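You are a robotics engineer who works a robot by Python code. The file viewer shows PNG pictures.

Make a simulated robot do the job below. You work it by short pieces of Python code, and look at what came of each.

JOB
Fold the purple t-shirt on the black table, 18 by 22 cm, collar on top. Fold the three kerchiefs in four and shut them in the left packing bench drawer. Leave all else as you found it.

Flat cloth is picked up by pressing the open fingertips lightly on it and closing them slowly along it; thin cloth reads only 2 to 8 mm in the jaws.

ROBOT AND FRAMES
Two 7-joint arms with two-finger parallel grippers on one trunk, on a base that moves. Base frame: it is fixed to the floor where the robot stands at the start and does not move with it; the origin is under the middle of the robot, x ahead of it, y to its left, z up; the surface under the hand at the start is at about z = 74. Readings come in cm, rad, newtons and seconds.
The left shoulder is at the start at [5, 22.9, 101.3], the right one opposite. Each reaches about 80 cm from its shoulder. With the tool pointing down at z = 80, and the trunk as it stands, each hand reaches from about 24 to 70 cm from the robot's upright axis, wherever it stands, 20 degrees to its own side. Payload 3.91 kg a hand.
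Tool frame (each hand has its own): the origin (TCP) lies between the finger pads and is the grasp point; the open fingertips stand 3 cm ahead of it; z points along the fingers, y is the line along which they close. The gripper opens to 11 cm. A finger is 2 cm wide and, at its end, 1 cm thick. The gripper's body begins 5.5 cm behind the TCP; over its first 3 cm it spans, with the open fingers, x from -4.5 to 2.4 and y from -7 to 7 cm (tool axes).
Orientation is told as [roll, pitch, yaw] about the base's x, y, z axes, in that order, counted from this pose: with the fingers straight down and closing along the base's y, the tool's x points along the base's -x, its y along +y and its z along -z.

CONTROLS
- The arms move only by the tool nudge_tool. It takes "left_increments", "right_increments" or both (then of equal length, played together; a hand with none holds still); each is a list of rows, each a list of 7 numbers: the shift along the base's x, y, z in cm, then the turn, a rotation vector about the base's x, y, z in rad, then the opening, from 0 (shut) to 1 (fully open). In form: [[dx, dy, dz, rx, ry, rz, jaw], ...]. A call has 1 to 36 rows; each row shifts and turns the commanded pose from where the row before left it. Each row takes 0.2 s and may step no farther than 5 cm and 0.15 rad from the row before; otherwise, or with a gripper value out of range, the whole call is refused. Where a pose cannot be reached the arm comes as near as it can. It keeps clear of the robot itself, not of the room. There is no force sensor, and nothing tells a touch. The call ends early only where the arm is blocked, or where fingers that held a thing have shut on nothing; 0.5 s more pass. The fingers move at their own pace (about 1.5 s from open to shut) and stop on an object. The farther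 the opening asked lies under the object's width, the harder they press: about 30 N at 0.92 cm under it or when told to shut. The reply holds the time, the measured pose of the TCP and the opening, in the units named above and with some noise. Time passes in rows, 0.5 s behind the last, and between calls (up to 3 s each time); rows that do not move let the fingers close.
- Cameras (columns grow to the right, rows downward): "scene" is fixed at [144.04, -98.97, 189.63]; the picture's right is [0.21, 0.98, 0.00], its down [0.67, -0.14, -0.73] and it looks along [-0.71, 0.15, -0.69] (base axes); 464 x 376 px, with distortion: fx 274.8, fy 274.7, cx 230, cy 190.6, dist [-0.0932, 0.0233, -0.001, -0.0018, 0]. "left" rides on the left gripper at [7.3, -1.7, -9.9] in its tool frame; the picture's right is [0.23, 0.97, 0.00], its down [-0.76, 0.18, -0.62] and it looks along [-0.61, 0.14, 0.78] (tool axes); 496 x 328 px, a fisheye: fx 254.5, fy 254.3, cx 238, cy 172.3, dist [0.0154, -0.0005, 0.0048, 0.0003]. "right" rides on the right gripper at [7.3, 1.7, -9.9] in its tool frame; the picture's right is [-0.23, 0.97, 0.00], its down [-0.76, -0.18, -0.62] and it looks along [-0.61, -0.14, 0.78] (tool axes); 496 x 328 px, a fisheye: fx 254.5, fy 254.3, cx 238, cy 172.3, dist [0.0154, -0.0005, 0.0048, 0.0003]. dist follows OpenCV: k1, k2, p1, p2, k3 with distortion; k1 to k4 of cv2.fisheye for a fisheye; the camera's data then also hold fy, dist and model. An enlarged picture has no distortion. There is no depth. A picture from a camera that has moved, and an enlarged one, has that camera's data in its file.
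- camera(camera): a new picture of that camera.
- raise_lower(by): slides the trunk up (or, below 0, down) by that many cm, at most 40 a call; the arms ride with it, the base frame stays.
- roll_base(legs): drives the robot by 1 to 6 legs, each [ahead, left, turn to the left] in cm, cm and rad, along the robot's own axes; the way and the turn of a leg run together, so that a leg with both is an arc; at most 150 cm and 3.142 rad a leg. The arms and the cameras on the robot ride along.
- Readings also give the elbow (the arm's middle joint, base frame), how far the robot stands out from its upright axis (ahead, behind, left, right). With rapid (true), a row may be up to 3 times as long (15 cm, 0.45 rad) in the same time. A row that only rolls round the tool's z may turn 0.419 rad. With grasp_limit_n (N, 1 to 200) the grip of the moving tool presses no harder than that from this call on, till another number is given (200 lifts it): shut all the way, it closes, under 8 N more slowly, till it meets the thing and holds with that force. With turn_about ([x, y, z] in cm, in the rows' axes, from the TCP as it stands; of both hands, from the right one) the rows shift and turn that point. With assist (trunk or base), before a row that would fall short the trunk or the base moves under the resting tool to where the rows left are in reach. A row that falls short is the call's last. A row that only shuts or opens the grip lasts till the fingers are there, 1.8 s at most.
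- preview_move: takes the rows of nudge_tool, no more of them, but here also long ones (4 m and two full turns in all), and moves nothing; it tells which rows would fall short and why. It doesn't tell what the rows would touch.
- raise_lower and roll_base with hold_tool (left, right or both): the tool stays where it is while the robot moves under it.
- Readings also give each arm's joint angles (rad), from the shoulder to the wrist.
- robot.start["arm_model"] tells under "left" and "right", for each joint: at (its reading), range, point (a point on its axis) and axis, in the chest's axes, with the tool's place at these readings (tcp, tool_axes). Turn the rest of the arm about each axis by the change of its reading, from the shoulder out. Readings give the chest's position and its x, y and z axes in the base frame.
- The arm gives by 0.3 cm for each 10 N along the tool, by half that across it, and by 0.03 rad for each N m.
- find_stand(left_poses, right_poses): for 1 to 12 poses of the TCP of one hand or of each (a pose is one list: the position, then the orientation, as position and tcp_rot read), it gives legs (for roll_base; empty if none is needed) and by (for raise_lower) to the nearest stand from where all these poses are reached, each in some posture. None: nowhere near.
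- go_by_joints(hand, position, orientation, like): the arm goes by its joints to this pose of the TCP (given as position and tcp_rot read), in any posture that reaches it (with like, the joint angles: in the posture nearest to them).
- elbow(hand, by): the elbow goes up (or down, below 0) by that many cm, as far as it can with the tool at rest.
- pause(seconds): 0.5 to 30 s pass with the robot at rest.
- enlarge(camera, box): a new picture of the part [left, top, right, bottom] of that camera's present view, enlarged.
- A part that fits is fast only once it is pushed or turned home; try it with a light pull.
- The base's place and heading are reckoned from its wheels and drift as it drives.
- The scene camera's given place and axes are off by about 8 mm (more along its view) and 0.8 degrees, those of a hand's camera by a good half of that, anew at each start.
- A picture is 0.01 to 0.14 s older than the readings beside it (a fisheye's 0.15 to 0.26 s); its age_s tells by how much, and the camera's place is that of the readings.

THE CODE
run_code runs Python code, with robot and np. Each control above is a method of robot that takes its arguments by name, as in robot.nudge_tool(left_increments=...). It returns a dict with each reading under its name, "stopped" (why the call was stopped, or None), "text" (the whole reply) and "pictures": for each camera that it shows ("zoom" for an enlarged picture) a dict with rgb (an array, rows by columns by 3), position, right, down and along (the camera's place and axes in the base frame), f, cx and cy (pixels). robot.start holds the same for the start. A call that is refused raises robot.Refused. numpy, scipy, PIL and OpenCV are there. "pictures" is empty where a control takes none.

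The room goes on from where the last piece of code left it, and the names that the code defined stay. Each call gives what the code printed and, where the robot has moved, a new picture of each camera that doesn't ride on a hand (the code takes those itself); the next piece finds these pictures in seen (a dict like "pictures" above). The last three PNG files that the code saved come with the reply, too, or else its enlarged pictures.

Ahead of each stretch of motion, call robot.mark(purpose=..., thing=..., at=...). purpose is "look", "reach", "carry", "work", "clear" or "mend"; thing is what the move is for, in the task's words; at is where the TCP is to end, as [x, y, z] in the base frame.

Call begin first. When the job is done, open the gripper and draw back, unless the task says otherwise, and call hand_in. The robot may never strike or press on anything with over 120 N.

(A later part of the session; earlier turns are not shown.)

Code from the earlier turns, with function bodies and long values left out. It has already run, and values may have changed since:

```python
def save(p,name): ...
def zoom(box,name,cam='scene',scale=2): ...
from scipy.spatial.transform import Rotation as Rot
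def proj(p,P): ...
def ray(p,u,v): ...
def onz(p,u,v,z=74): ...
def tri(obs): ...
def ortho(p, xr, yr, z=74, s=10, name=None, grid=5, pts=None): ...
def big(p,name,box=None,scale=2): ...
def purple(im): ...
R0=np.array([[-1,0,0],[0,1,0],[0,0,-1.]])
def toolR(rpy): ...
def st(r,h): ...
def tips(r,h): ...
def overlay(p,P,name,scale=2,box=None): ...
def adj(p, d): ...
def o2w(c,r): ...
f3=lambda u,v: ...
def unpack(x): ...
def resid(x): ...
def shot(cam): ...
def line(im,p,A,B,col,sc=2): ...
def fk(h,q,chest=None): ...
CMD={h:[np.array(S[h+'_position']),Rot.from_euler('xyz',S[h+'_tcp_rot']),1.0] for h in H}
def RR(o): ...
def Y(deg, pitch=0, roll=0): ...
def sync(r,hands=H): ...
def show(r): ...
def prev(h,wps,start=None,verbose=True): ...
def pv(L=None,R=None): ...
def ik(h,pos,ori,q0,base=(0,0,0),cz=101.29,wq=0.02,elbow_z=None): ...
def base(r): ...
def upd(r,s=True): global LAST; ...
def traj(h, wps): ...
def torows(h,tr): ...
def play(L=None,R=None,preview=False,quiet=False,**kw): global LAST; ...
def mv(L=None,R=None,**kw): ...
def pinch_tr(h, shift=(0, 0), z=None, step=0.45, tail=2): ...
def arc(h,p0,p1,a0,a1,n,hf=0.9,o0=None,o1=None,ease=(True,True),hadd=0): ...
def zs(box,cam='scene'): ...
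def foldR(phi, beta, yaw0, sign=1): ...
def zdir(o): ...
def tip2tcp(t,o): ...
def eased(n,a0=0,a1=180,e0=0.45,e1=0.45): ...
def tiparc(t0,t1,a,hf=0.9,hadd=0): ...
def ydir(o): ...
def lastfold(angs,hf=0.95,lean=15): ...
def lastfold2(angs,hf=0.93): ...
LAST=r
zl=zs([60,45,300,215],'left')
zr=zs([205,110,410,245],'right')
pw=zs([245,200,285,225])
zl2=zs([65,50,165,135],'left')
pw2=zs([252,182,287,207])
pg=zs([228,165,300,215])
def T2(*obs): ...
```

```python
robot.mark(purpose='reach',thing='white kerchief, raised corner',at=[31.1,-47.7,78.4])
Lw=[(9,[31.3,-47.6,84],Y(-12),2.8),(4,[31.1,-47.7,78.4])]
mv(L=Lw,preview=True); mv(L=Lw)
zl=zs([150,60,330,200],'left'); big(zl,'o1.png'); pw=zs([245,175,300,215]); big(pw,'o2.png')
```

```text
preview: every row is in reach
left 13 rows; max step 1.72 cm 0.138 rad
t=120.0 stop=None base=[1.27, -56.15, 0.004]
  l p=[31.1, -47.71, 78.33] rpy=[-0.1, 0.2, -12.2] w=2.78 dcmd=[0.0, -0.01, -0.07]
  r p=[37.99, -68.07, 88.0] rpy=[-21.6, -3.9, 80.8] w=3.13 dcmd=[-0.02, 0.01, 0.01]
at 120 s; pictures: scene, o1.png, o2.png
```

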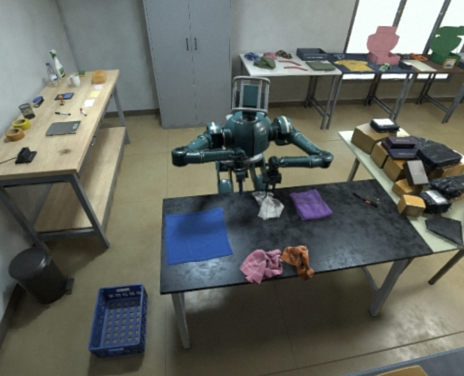

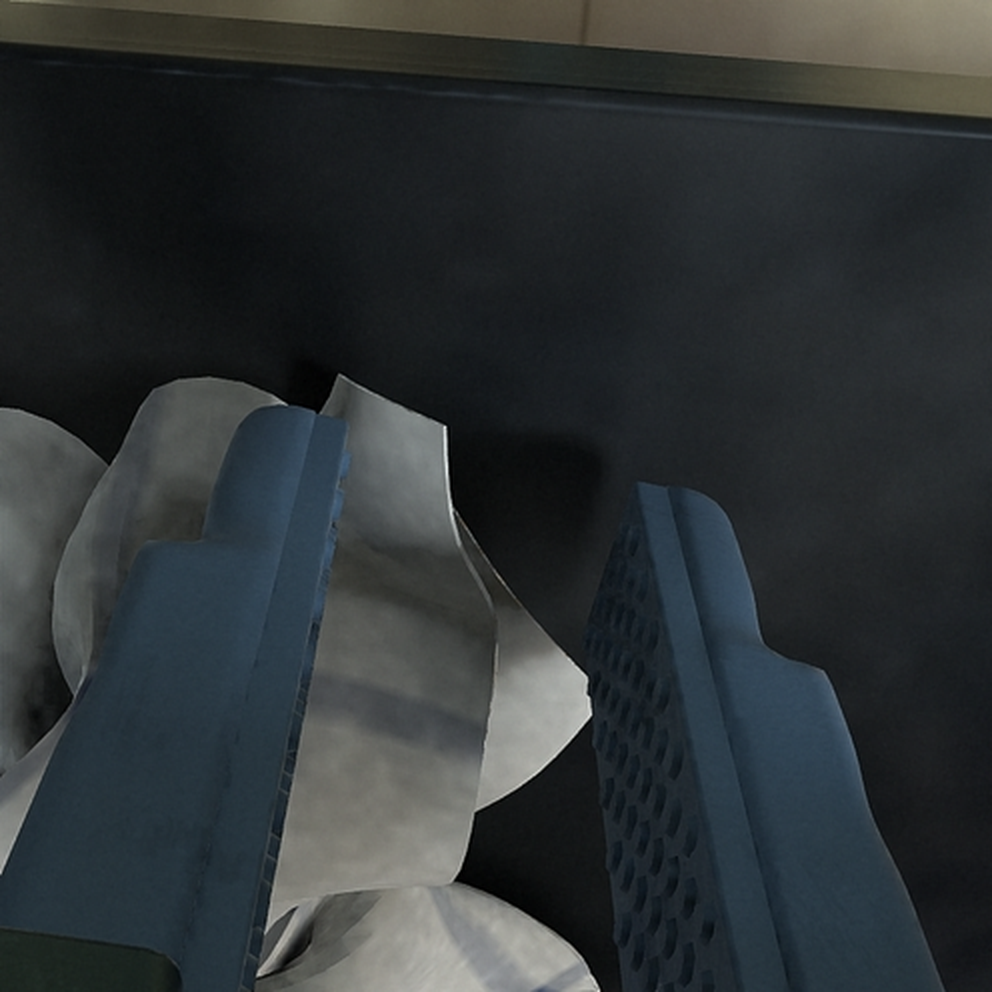

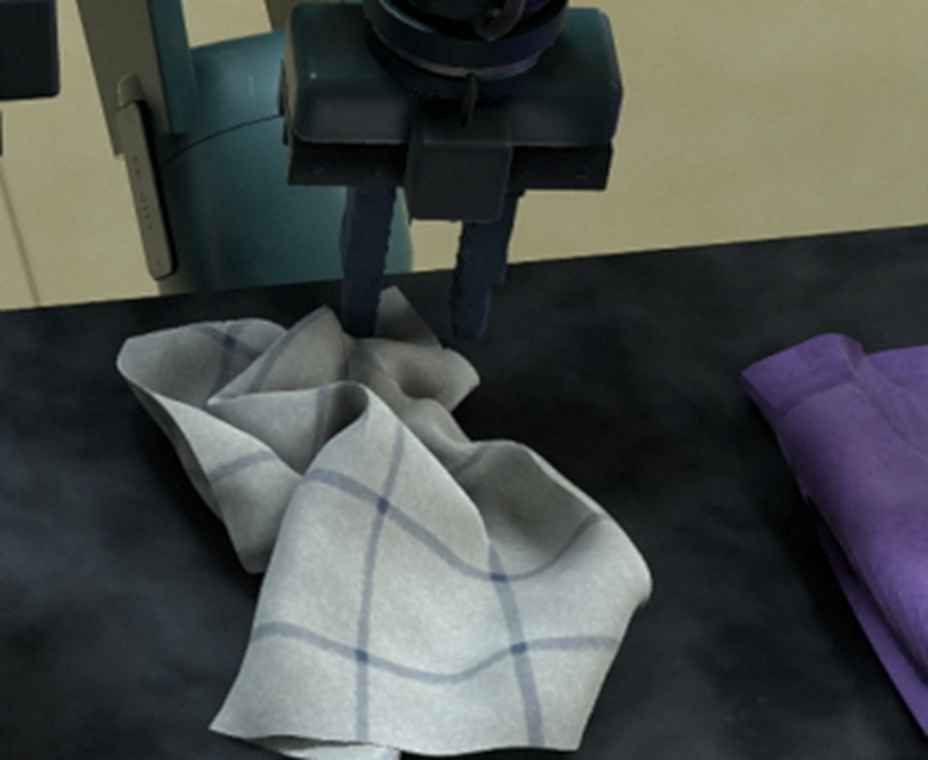

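```python
play(L=pinch_tr('left',(-0.2,-0.7),78.2))
robot.mark(purpose='work',thing='white kerchief, lift to hang open',at=[42,-52,119])
Lw=[(5,[33,-49,88]),(11,[42,-52,119],Y(-12,-30))]
mv(L=Lw,preview=True); mv(L=Lw)
ps=zs([225,120,315,230]); big(ps,'o1.png'); pr=shot('right'); big(pr,'o2.png'); pl=shot('left'); big(pl,'o3.png')
```

```text
t=121.3 stop=None base=[1.27, -56.15, 0.004]
  l p=[30.84, -48.53, 78.19] rpy=[-0.1, 0.2, -12.2] w=0.16 dcmd=[-0.02, 0.01, -0.01]
  r p=[37.99, -68.06, 88.0] rpy=[-21.6, -3.9, 80.8] w=3.13 dcmd=[-0.02, 0.02, 0.01]
preview: every row is in reach
left 16 rows; max step 3.62 cm 0.048 rad
t=125.0 stop=None base=[1.27, -56.15, 0.004]
  l p=[41.97, -52.02, 119.04] rpy=[6.6, -29.1, -13.8] w=0.16 dcmd=[-0.03, -0.02, 0.04]
  r p=[37.99, -68.05, 88.0] rpy=[-21.6, -3.9, 80.8] w=3.13 dcmd=[-0.02, 0.03, 0.01]
at 126 s; pictures: scene, o1.png, o2.png, o3.png
```

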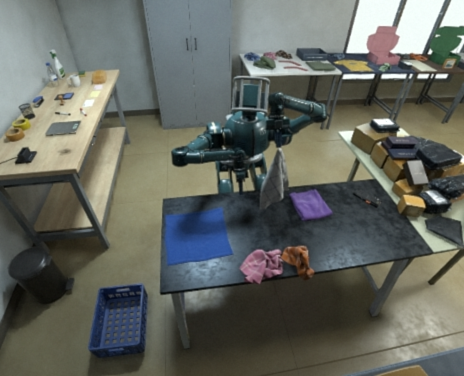

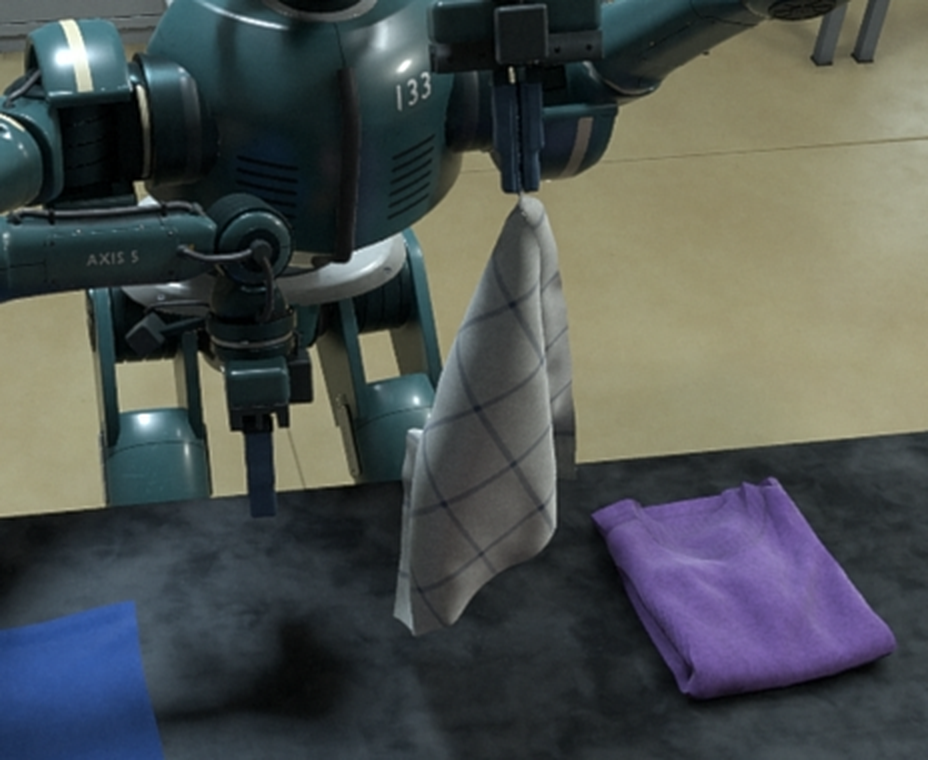

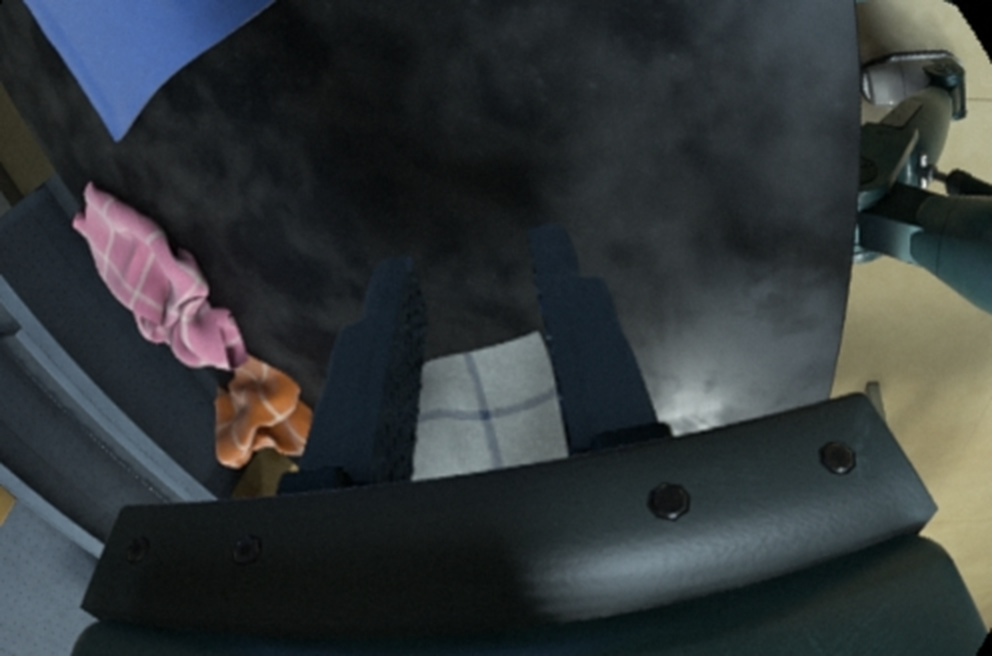

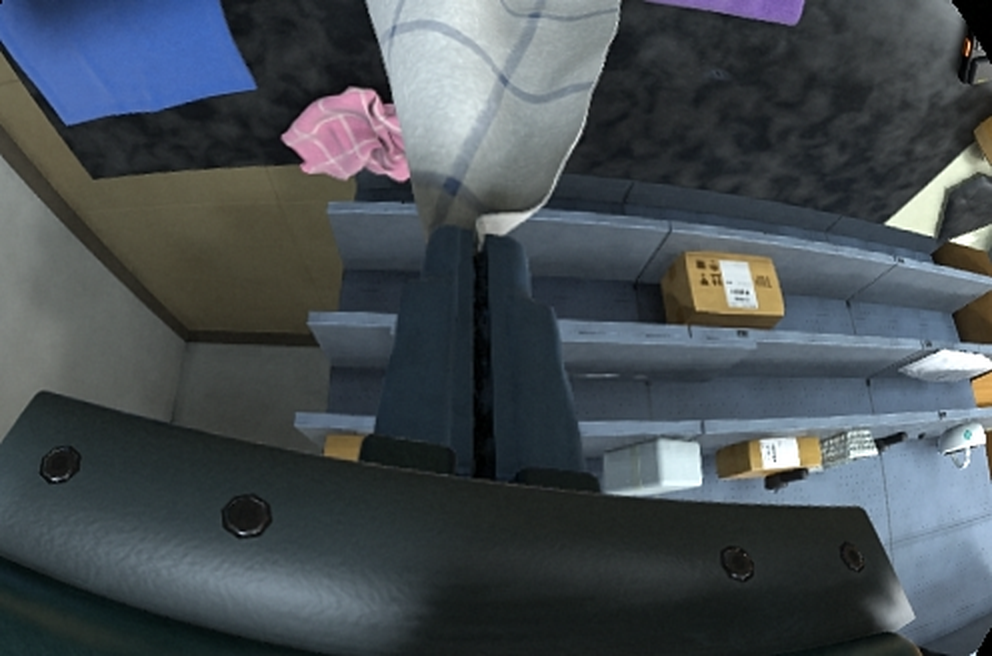

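```python
gt=CMD['left'][0]+3*zdir(CMD['left'][1]); print('grip',gt)
for u,v in ((412,432),(575,478),(415,635),(553,540)):
    d=ray(ps,u/2,v/2); print([ (ps['position']+d*(x-ps['position'][0])/d[0]).round(1).tolist()+[round(float(np.linalg.norm(ps['position']+d*(x-ps['position'][0])/d[0]-gt)),1)] for x in (32,36,40,44)])
robot.mark(purpose='reach',thing='white kerchief, next corner',at=[36,-58,91])
Rw=[(10,[37,-72,94],Y(90,0,65),5)]
mv(R=Rw,preview=True)
```

```text
grip [ 43.5   -52.    116.402]
[[32.0, -53.3, 84.4, 34.0], [36.0, -54.9, 88.2, 29.4], [40.0, -56.5, 91.9, 25.2], [44.0, -58.1, 95.6, 21.6]]
[[32.0, -37.2, 76.1, 44.5], [36.0, -39.4, 80.1, 39.1], [40.0, -41.5, 84.2, 34.1], [44.0, -43.7, 88.2, 29.4]]
[[32.0, -50.5, 58.1, 59.5], [36.0, -52.2, 62.8, 54.2], [40.0, -53.9, 67.4, 49.1], [44.0, -55.5, 72.1, 44.4]]
[[32.0, -38.2, 68.4, 51.2], [36.0, -40.3, 72.7, 45.8], [40.0, -42.4, 77.0, 40.7], [44.0, -44.5, 81.3, 35.9]]
preview: every row is in reach
right 10 rows; max step 0.97 cm 0.117 rad
at 127 s; pictures: scene
```

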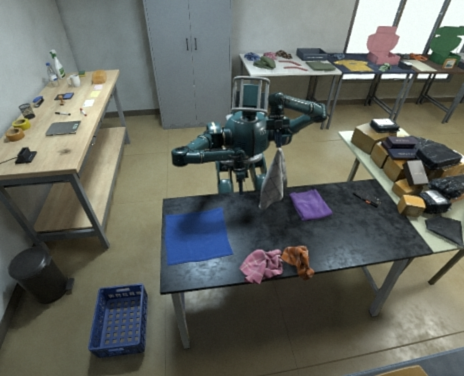

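```python
Rw=[(10,[36,-71,91],Y(90,0,70),5)]
mv(R=Rw)
ps=zs([245,140,305,220]); big(ps,'o1.png'); pr=shot('right'); big(pr,'o2.png')
```

```text
t=130.0 stop=None base=[1.27, -56.15, 0.004]
  l p=[41.96, -52.0, 119.02] rpy=[6.6, -29.1, -13.7] w=0.16 dcmd=[-0.04, 0.0, 0.02]
  r p=[35.95, -71.03, 90.98] rpy=[-0.1, -70.0, 89.9] w=5.01 dcmd=[-0.05, -0.03, -0.02]
at 130 s; pictures: scene, o1.png, o2.png
```

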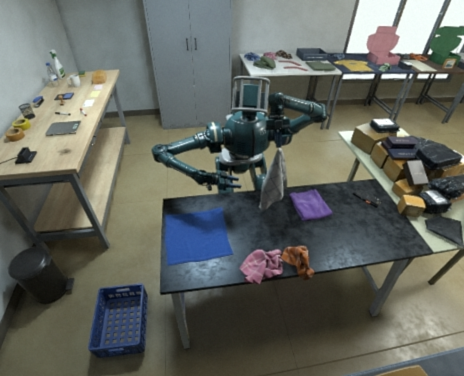

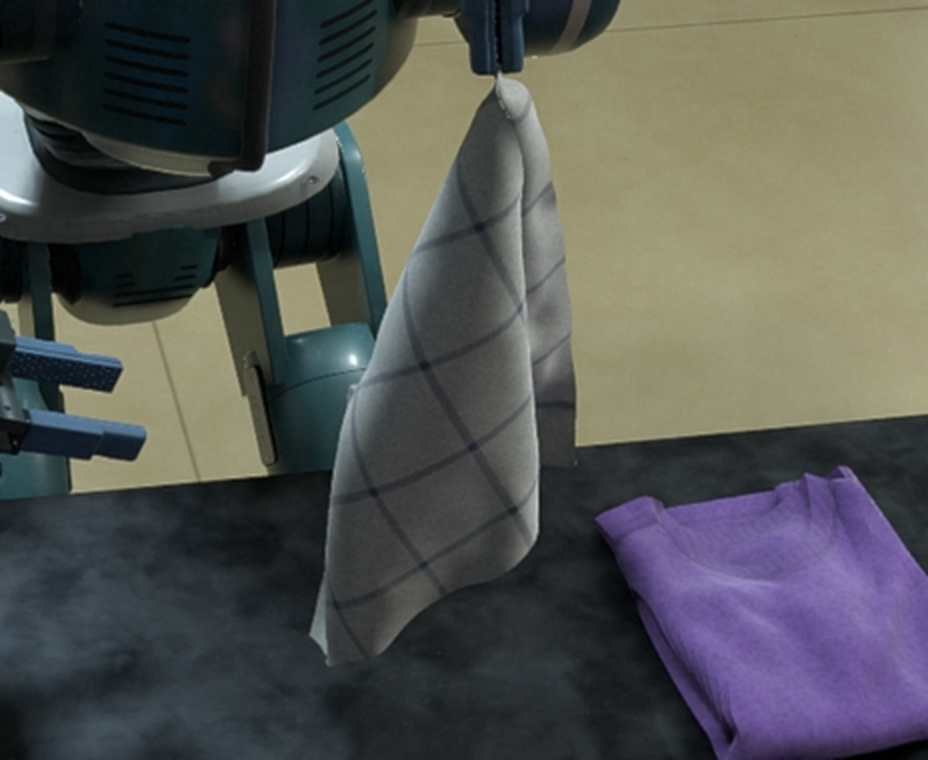

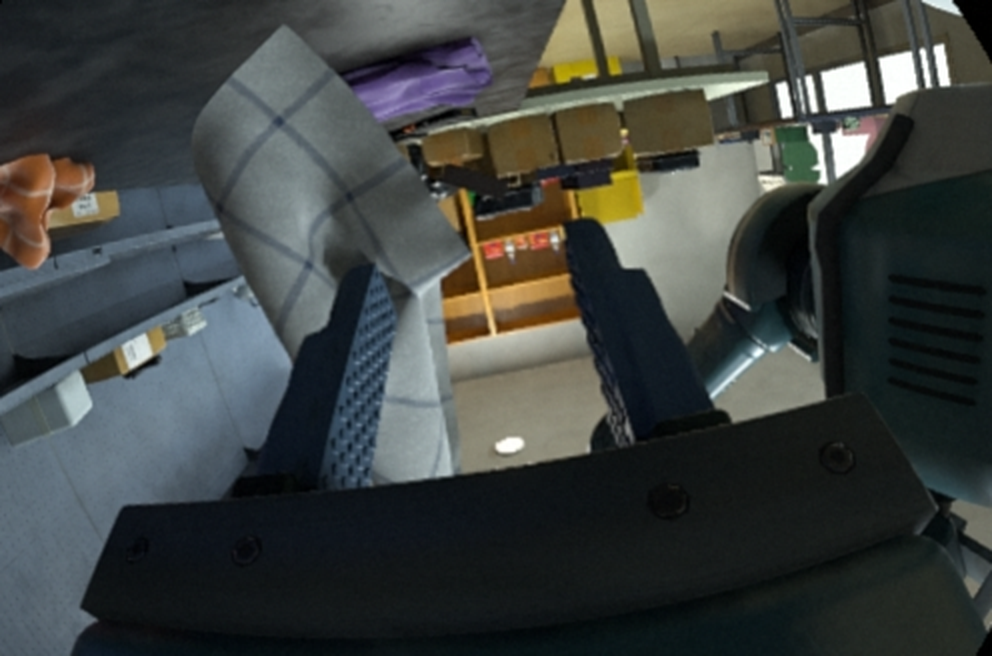

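```python
zr=zs([90,5,290,245],'right'); big(zr,'o1.png'); ps2=zs([250,160,290,212]); big(ps2,'o2.png'); zl=zs([130,0,360,130],'left'); big(zl,'o3.png')
print(zr['position'])
```

```text
[ 34.334 -82.084  87.501]
at 130 s; pictures: o1.png, o2.png, o3.png
```

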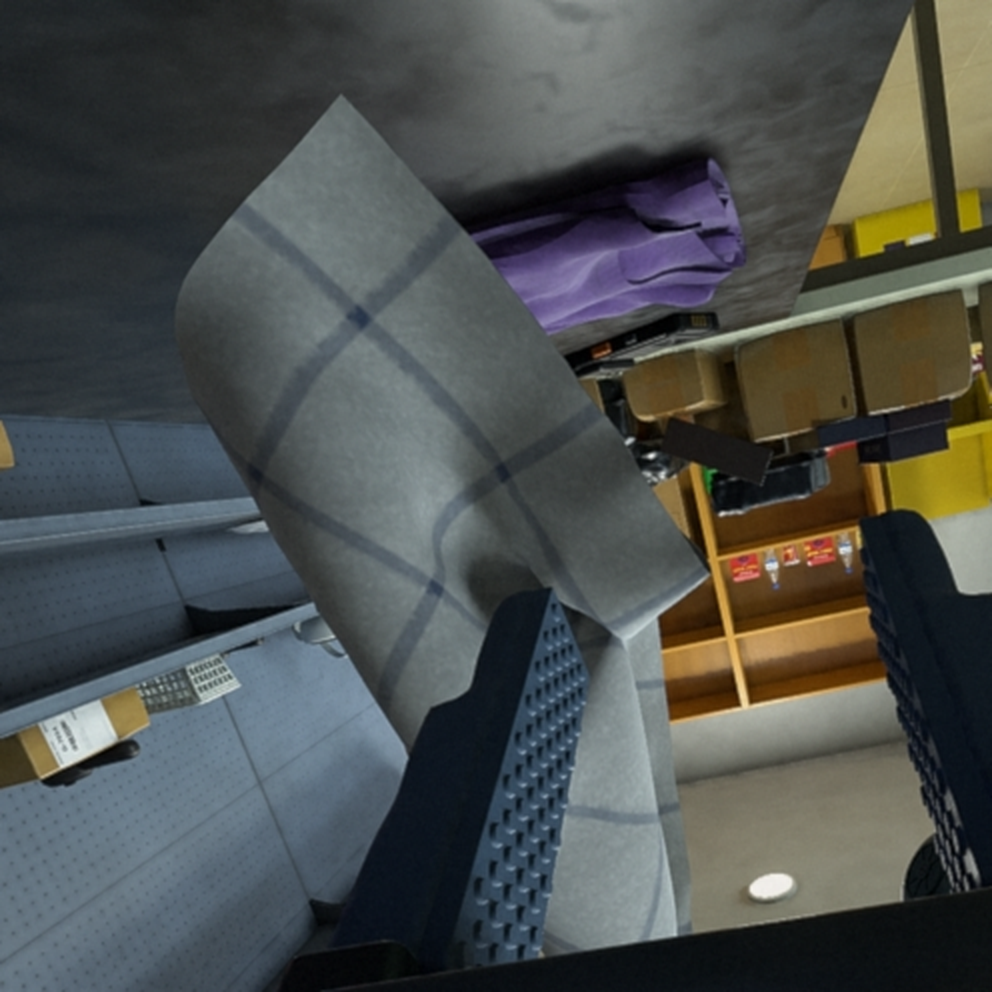

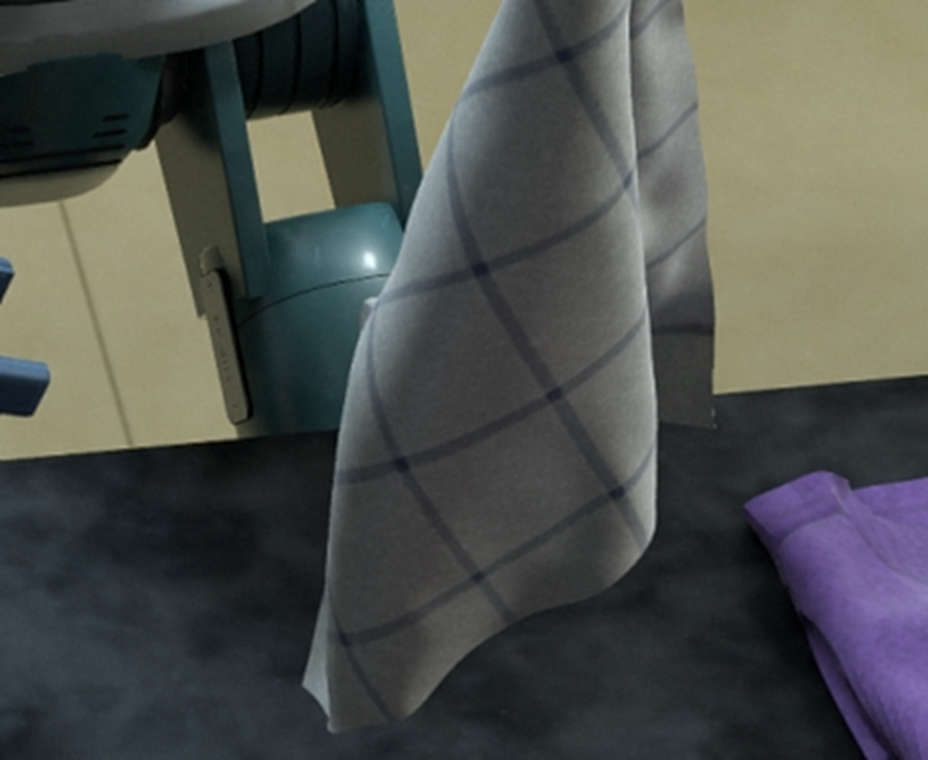

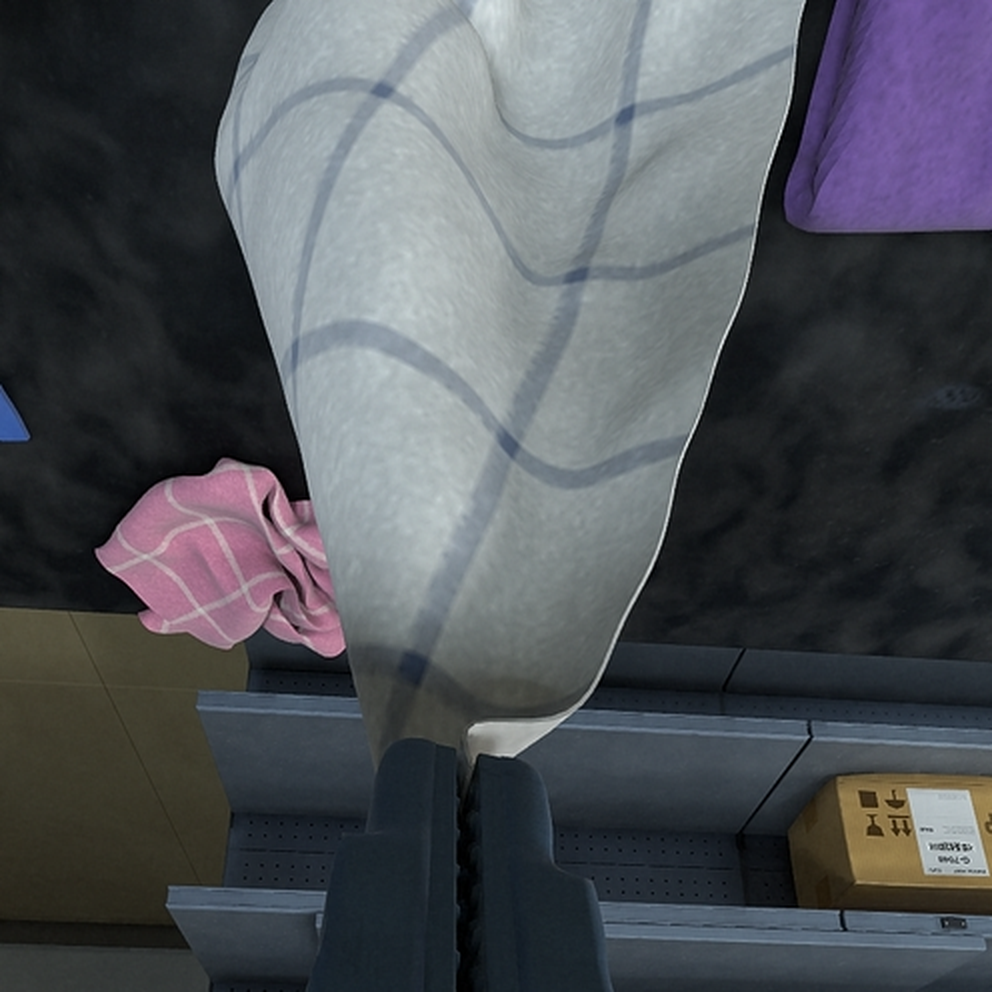

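```python
robot.mark(purpose='work',thing='white kerchief, turn its free corner to the right hand',at=[55,-51,119])
Lw=[(15,[55,-51,119],Y(105,-28))]; Rw=[(15,[40,-68,91],Y(60,0,0)*Rot.from_euler('y',-65,degrees=True),6)]
print(zdir(Rw[0][2]))
r=mv(L=Lw,R=Rw,preview=True)
```

```text
[ 0.453  0.785 -0.423]
preview: every row is in reach
left 15 rows; max step 1.17 cm 0.136 rad
right 15 rows; max step 0.45 cm 0.035 rad
at 130 s; pictures: scene
```

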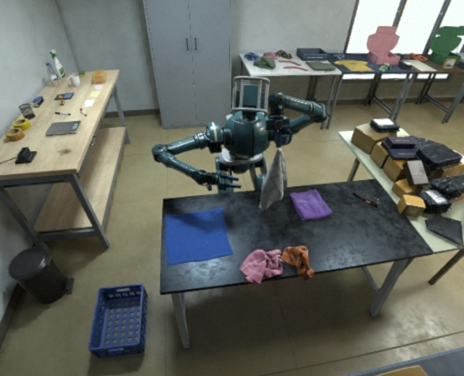

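```python
mv(L=Lw,R=Rw)
r=robot.pause(seconds=1.0); LAST=r
ps=zs([250,135,320,235]); big(ps,'o1.png'); pr=shot('right'); big(pr,'o2.png'); pl=shot('left'); big(pl,'o3.png')
```

```text
t=133.4 stop=None base=[1.27, -56.16, 0.004]
  l p=[55.01, -50.99, 119.01] rpy=[-27.3, 6.8, 103.3] w=0.16 dcmd=[0.01, 0.01, 0.01]
  r p=[39.98, -67.97, 91.06] rpy=[-0.4, -64.8, 60.3] w=5.91 dcmd=[-0.02, 0.03, 0.06]
at 136 s; pictures: scene, o1.png, o2.png, o3.png
```

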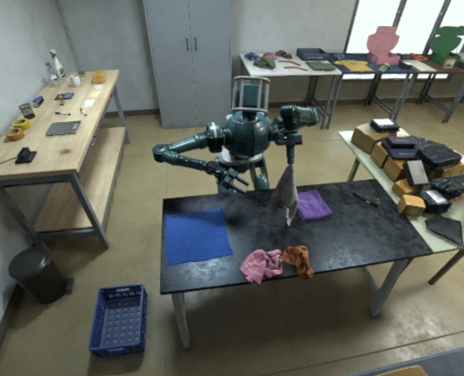

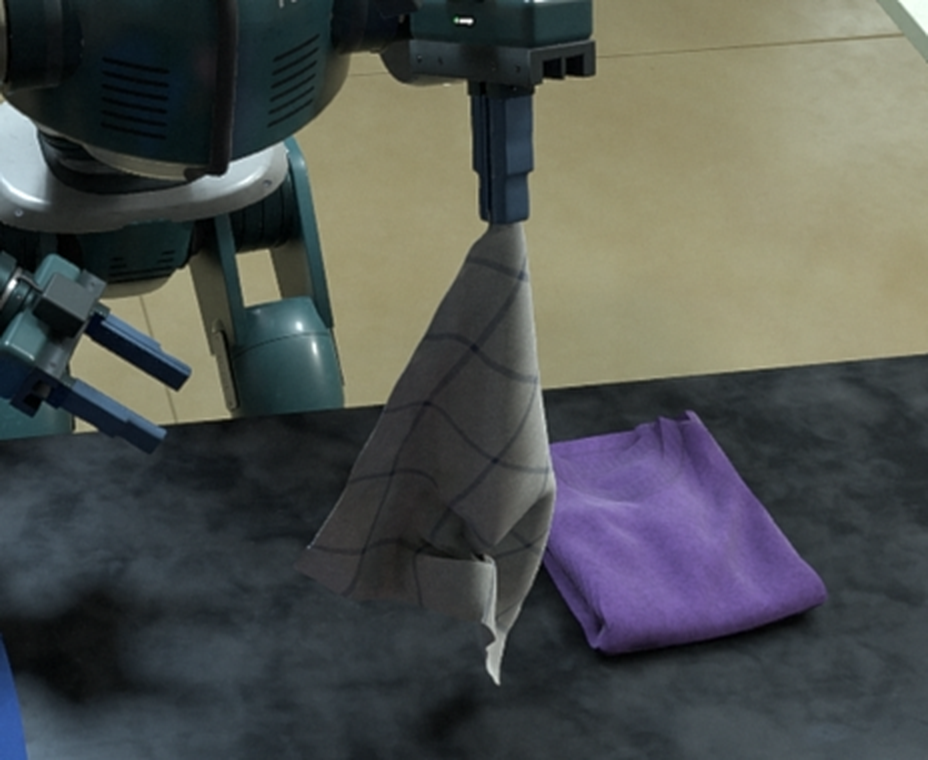

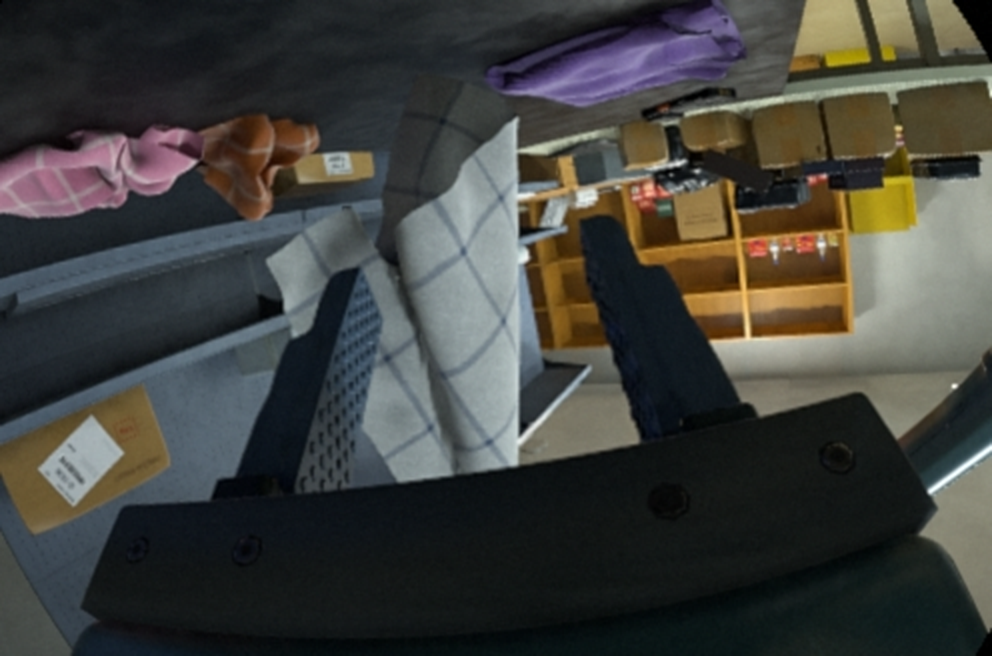

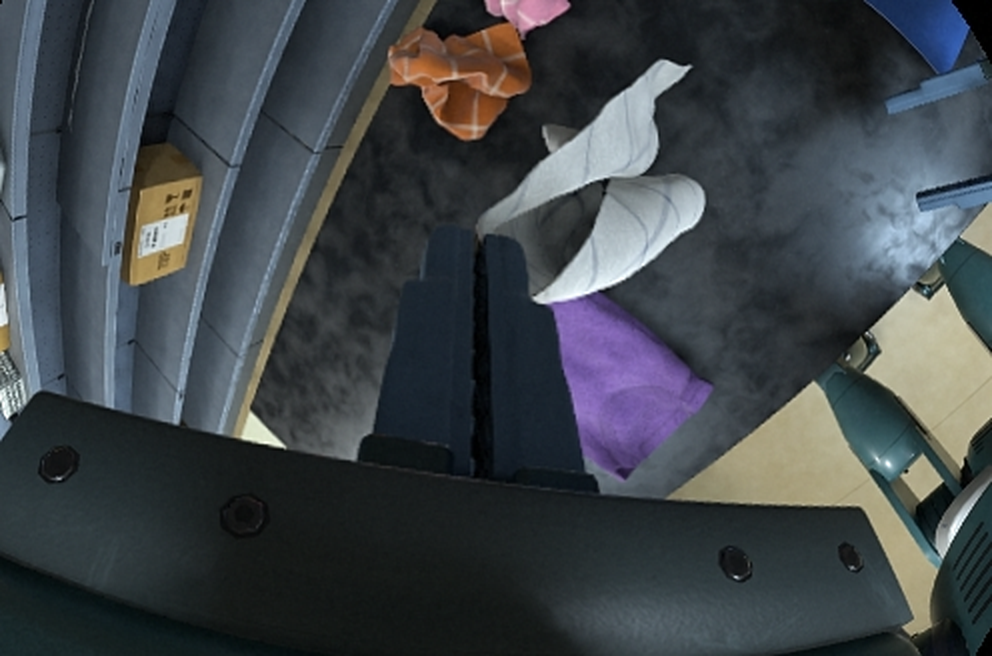

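```python
T2((ps,297,568),(pr,518,117),(pl,692,67))
zr=zs([190,30,290,150],'right'); big(zr,'o1.png'); zl=zs([280,15,370,100],'left'); big(zl,'o2.png'); ps2=zs([262,185,302,218]); big(ps2,'o3.png')
```

```text
[ 51.34 -58.36  83.81] [1.17 7.42 6.68]
at 139 s; pictures: o1.png, o2.png, o3.png
```

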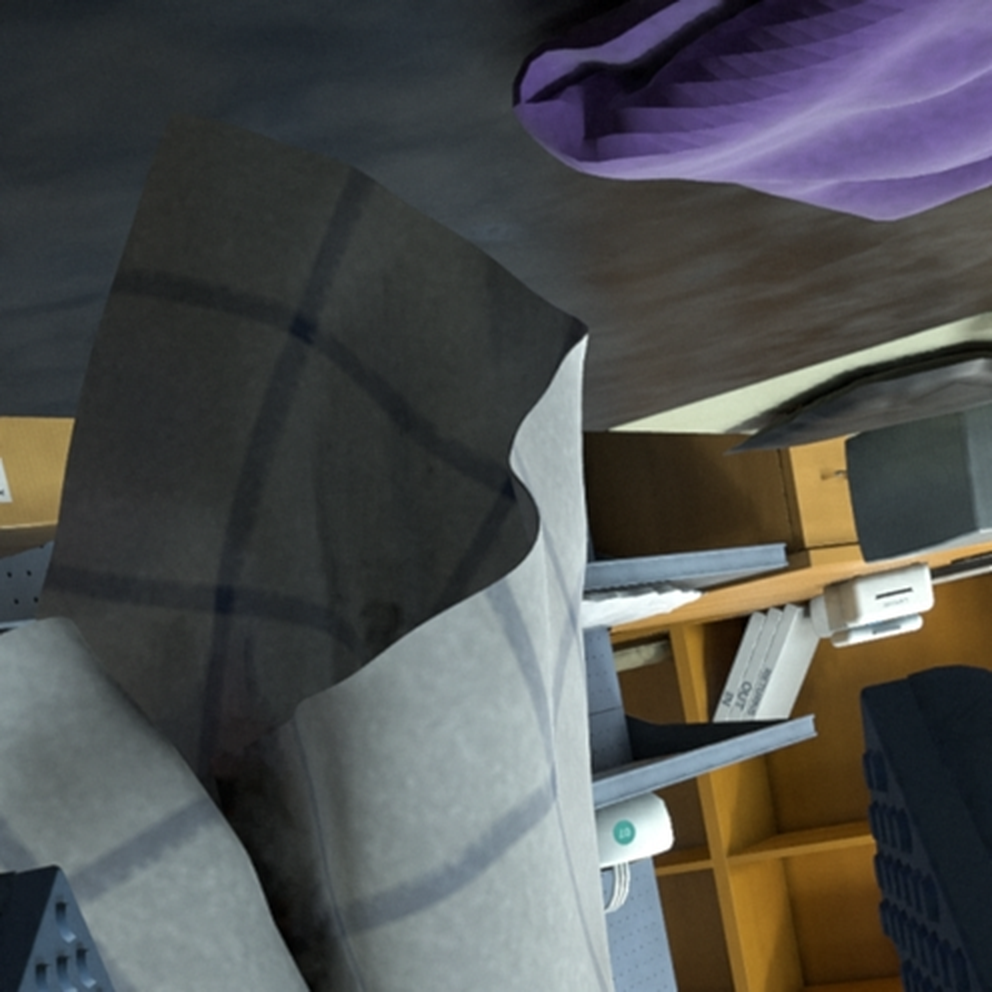

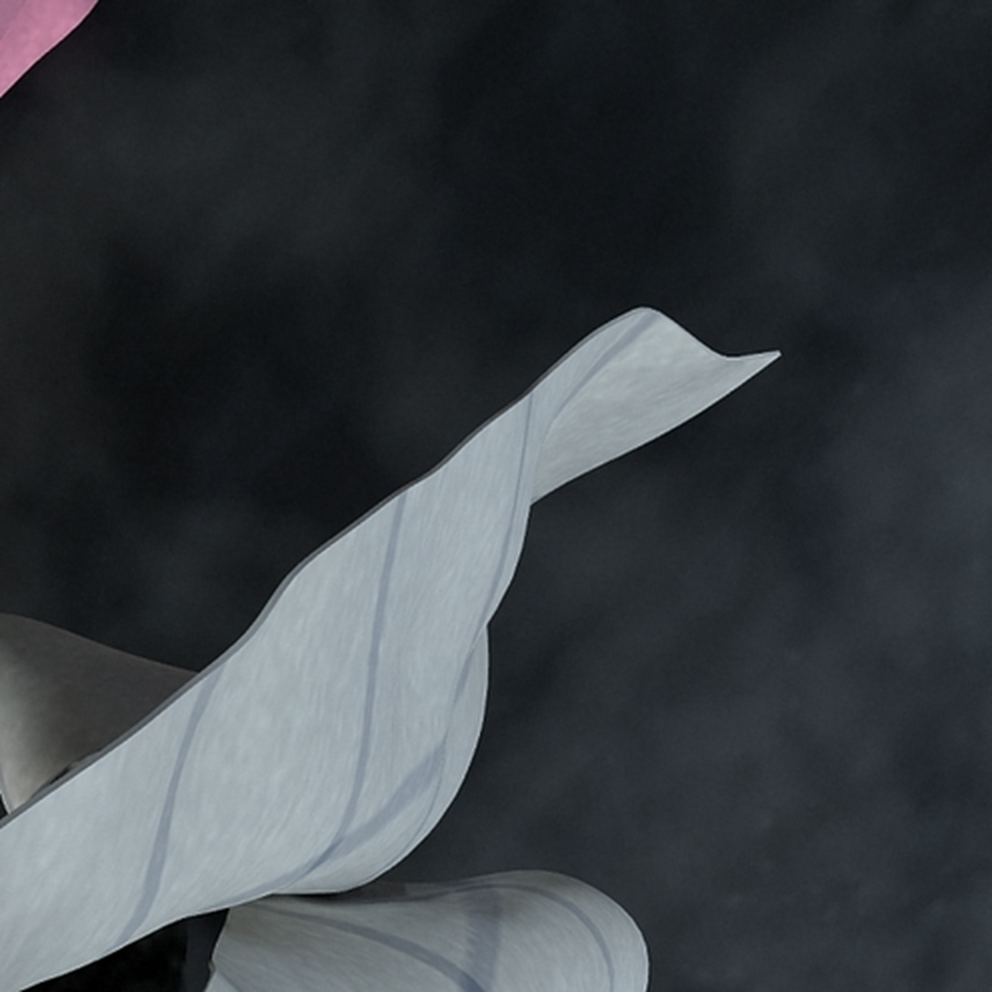

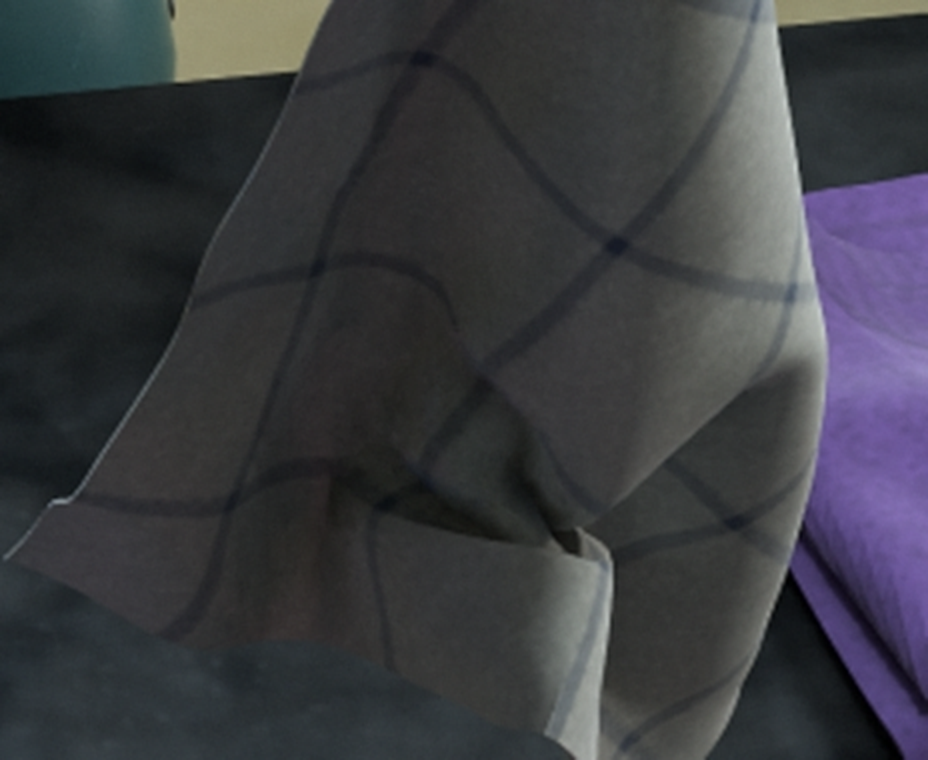

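```python
C=T2((zl,780,353),(ps2,4,558)); E1=T2((zl,652,312),(ps2,72,498)); E2=T2((zl,532,398),(ps2,192,302))
print(proj(pr,np.array([C,E1,E2]))*2)
d=ray(ps2,170/2,637/2); 
cand=[ps2['position']+d*t for t in np.arange(130,150,0.1)]
for c in cand:
    if abs(np.linalg.norm(c-C)-4.4)<0.06: print(c.round(1),proj(zl,c)*2,proj(pr,c)*2)
print(np.linalg.norm(C-(CMD['left'][0]+3*zdir(CMD['left'][1]))))
zr=zs([120,90,210,180],'right'); big(zr,'o1.png')
```

```text
[ 55.01 -60.94  87.18] [0.16 0.16]
[ 56.7  -60.22  90.73] [0.17 0.17]
[ 56.82 -58.28  96.52] [0.08 0.08]
[[306.231 237.829]
 [314.474 302.41 ]
 [363.102 386.35 ]]
[ 58.6 -58.5  87.9] [486.074 378.701] [308.218 253.671]
[ 58.5 -58.4  87.9] [488.401 383.065] [308.876 252.256]
[ 58.5 -58.4  87.8] [490.718 387.411] [309.538 250.838]
[ 56.1 -57.3  85. ] [572.101 540.046] [336.367 195.408]
[ 56.1 -57.3  84.9] [574.081 543.759] [337.117 193.914]
30.84968990355865
at 139 s; pictures: o1.png
```

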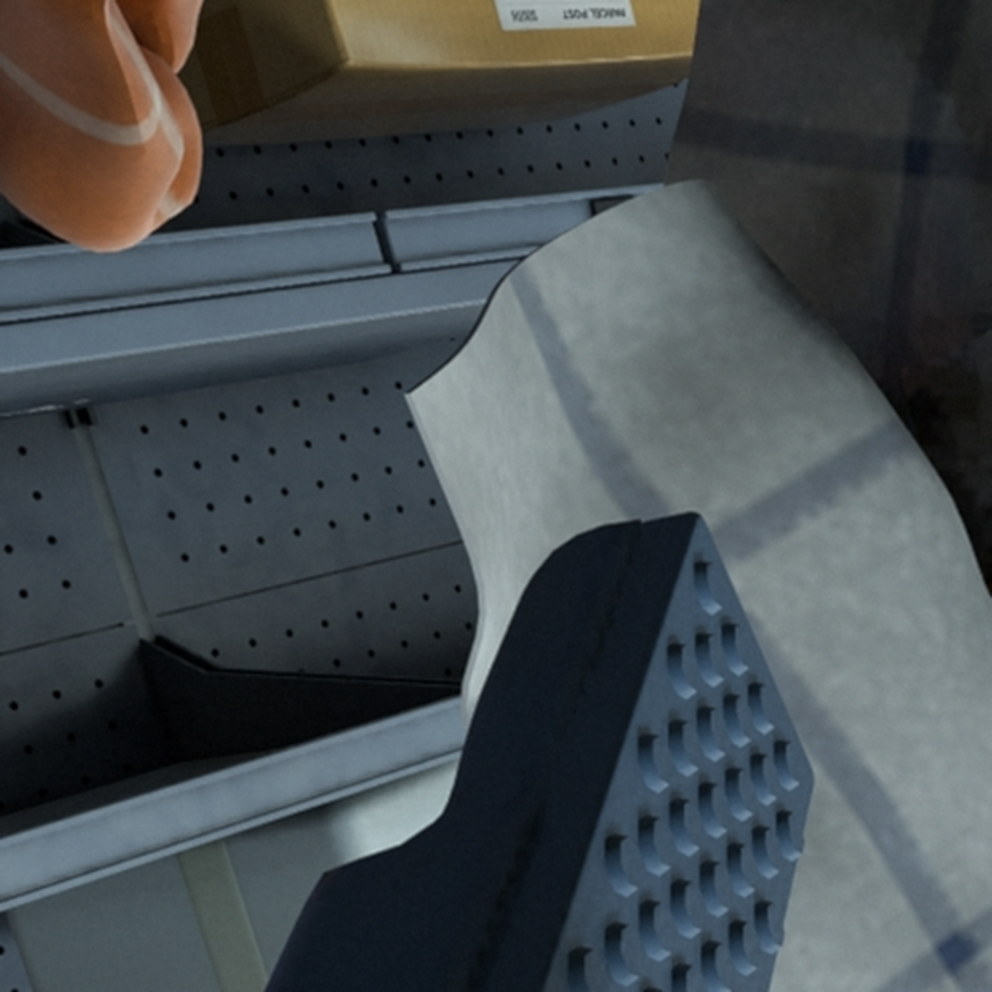

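```python
C=T2((zl,780,353),(ps2,4,558),(zr,408,392)); F1=T2((ps2,170,637),(zr,520,262)); X1=T2((ps2,235,502),(zr,700,545))
print(T2((zl,780,353),(zr,408,392)))
ps2=zs([258,185,298,218]); big(ps2,'o3.png')
```

```text
[ 55.08 -60.96  87.43] [0.18 0.2  0.09]
[ 56.97 -57.68  86.14] [0.1 0.1]
[ 56.54 -56.47  89.81] [0.09 0.09]
[ 55.11 -60.84  87.51] [0.08 0.08]
[ 55.113 -60.837  87.512]
at 139 s; pictures: o3.png
```

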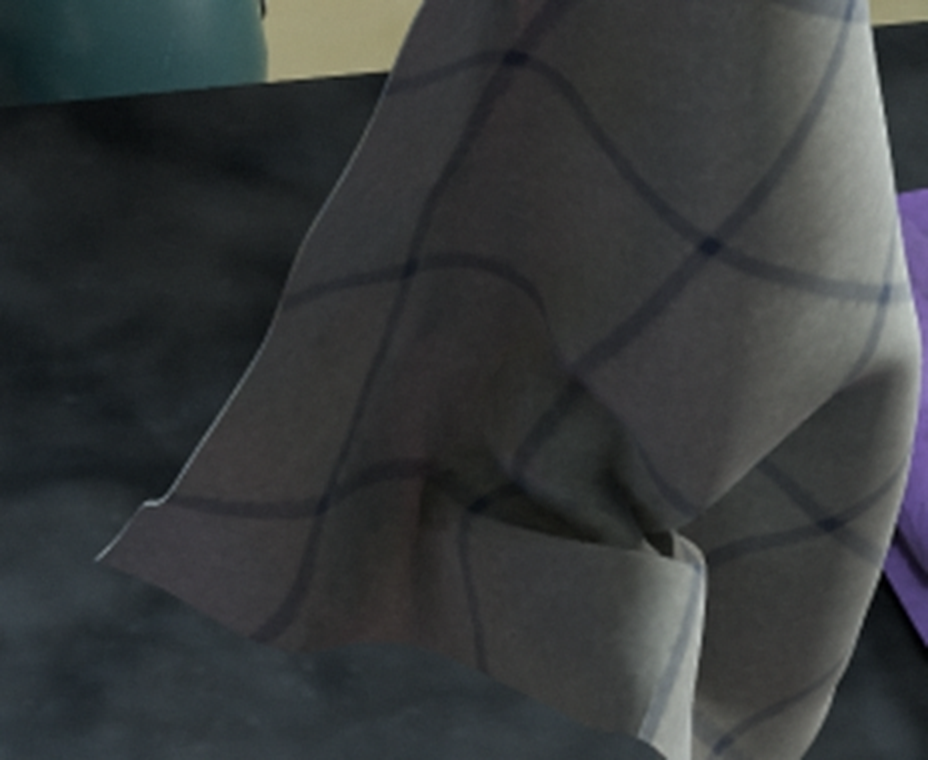

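```python
def unit(v): v=np.array(v,float); return v/np.linalg.norm(v)
def ori(z,x):
    z=unit(z); x=np.array(x,float); x=unit(x-z*(x@z)); return Rot.from_matrix(np.stack([x,np.cross(z,x),z],1)@R0.T)
e1=unit(E1-C); e2=unit(F1-C); oG=ori(e2,-e1+np.array([0.15,0,0])); tip=C+1.15*e1+2.2*e2
robot.mark(purpose='reach',thing='white kerchief, second corner',at=tip2tcp(tip,oG).tolist())
Rw=[(6,tip2tcp(tip-6.5*e2,oG),oG,4.5),(5,tip2tcp(tip,oG),oG,3.5)]
r=mv(R=Rw,preview=True); mv(R=Rw)
zr=zs([150,50,330,200],'right'); big(zr,'o1.png'); zl=zs([280,15,380,100],'left'); big(zl,'o2.png')
```

```text
preview: every row is in reach
right 11 rows; max step 2.55 cm 0.031 rad
t=142.2 stop=None base=[1.27, -56.15, 0.004]
  l p=[54.96, -50.98, 119.01] rpy=[-27.3, 6.8, 103.2] w=0.16 dcmd=[-0.04, 0.02, 0.01]
  r p=[55.17, -61.34, 88.7] rpy=[23.8, -69.1, 34.7] w=3.38 dcmd=[-0.03, 0.05, -0.0]
at 142 s; pictures: scene, o1.png, o2.png
```

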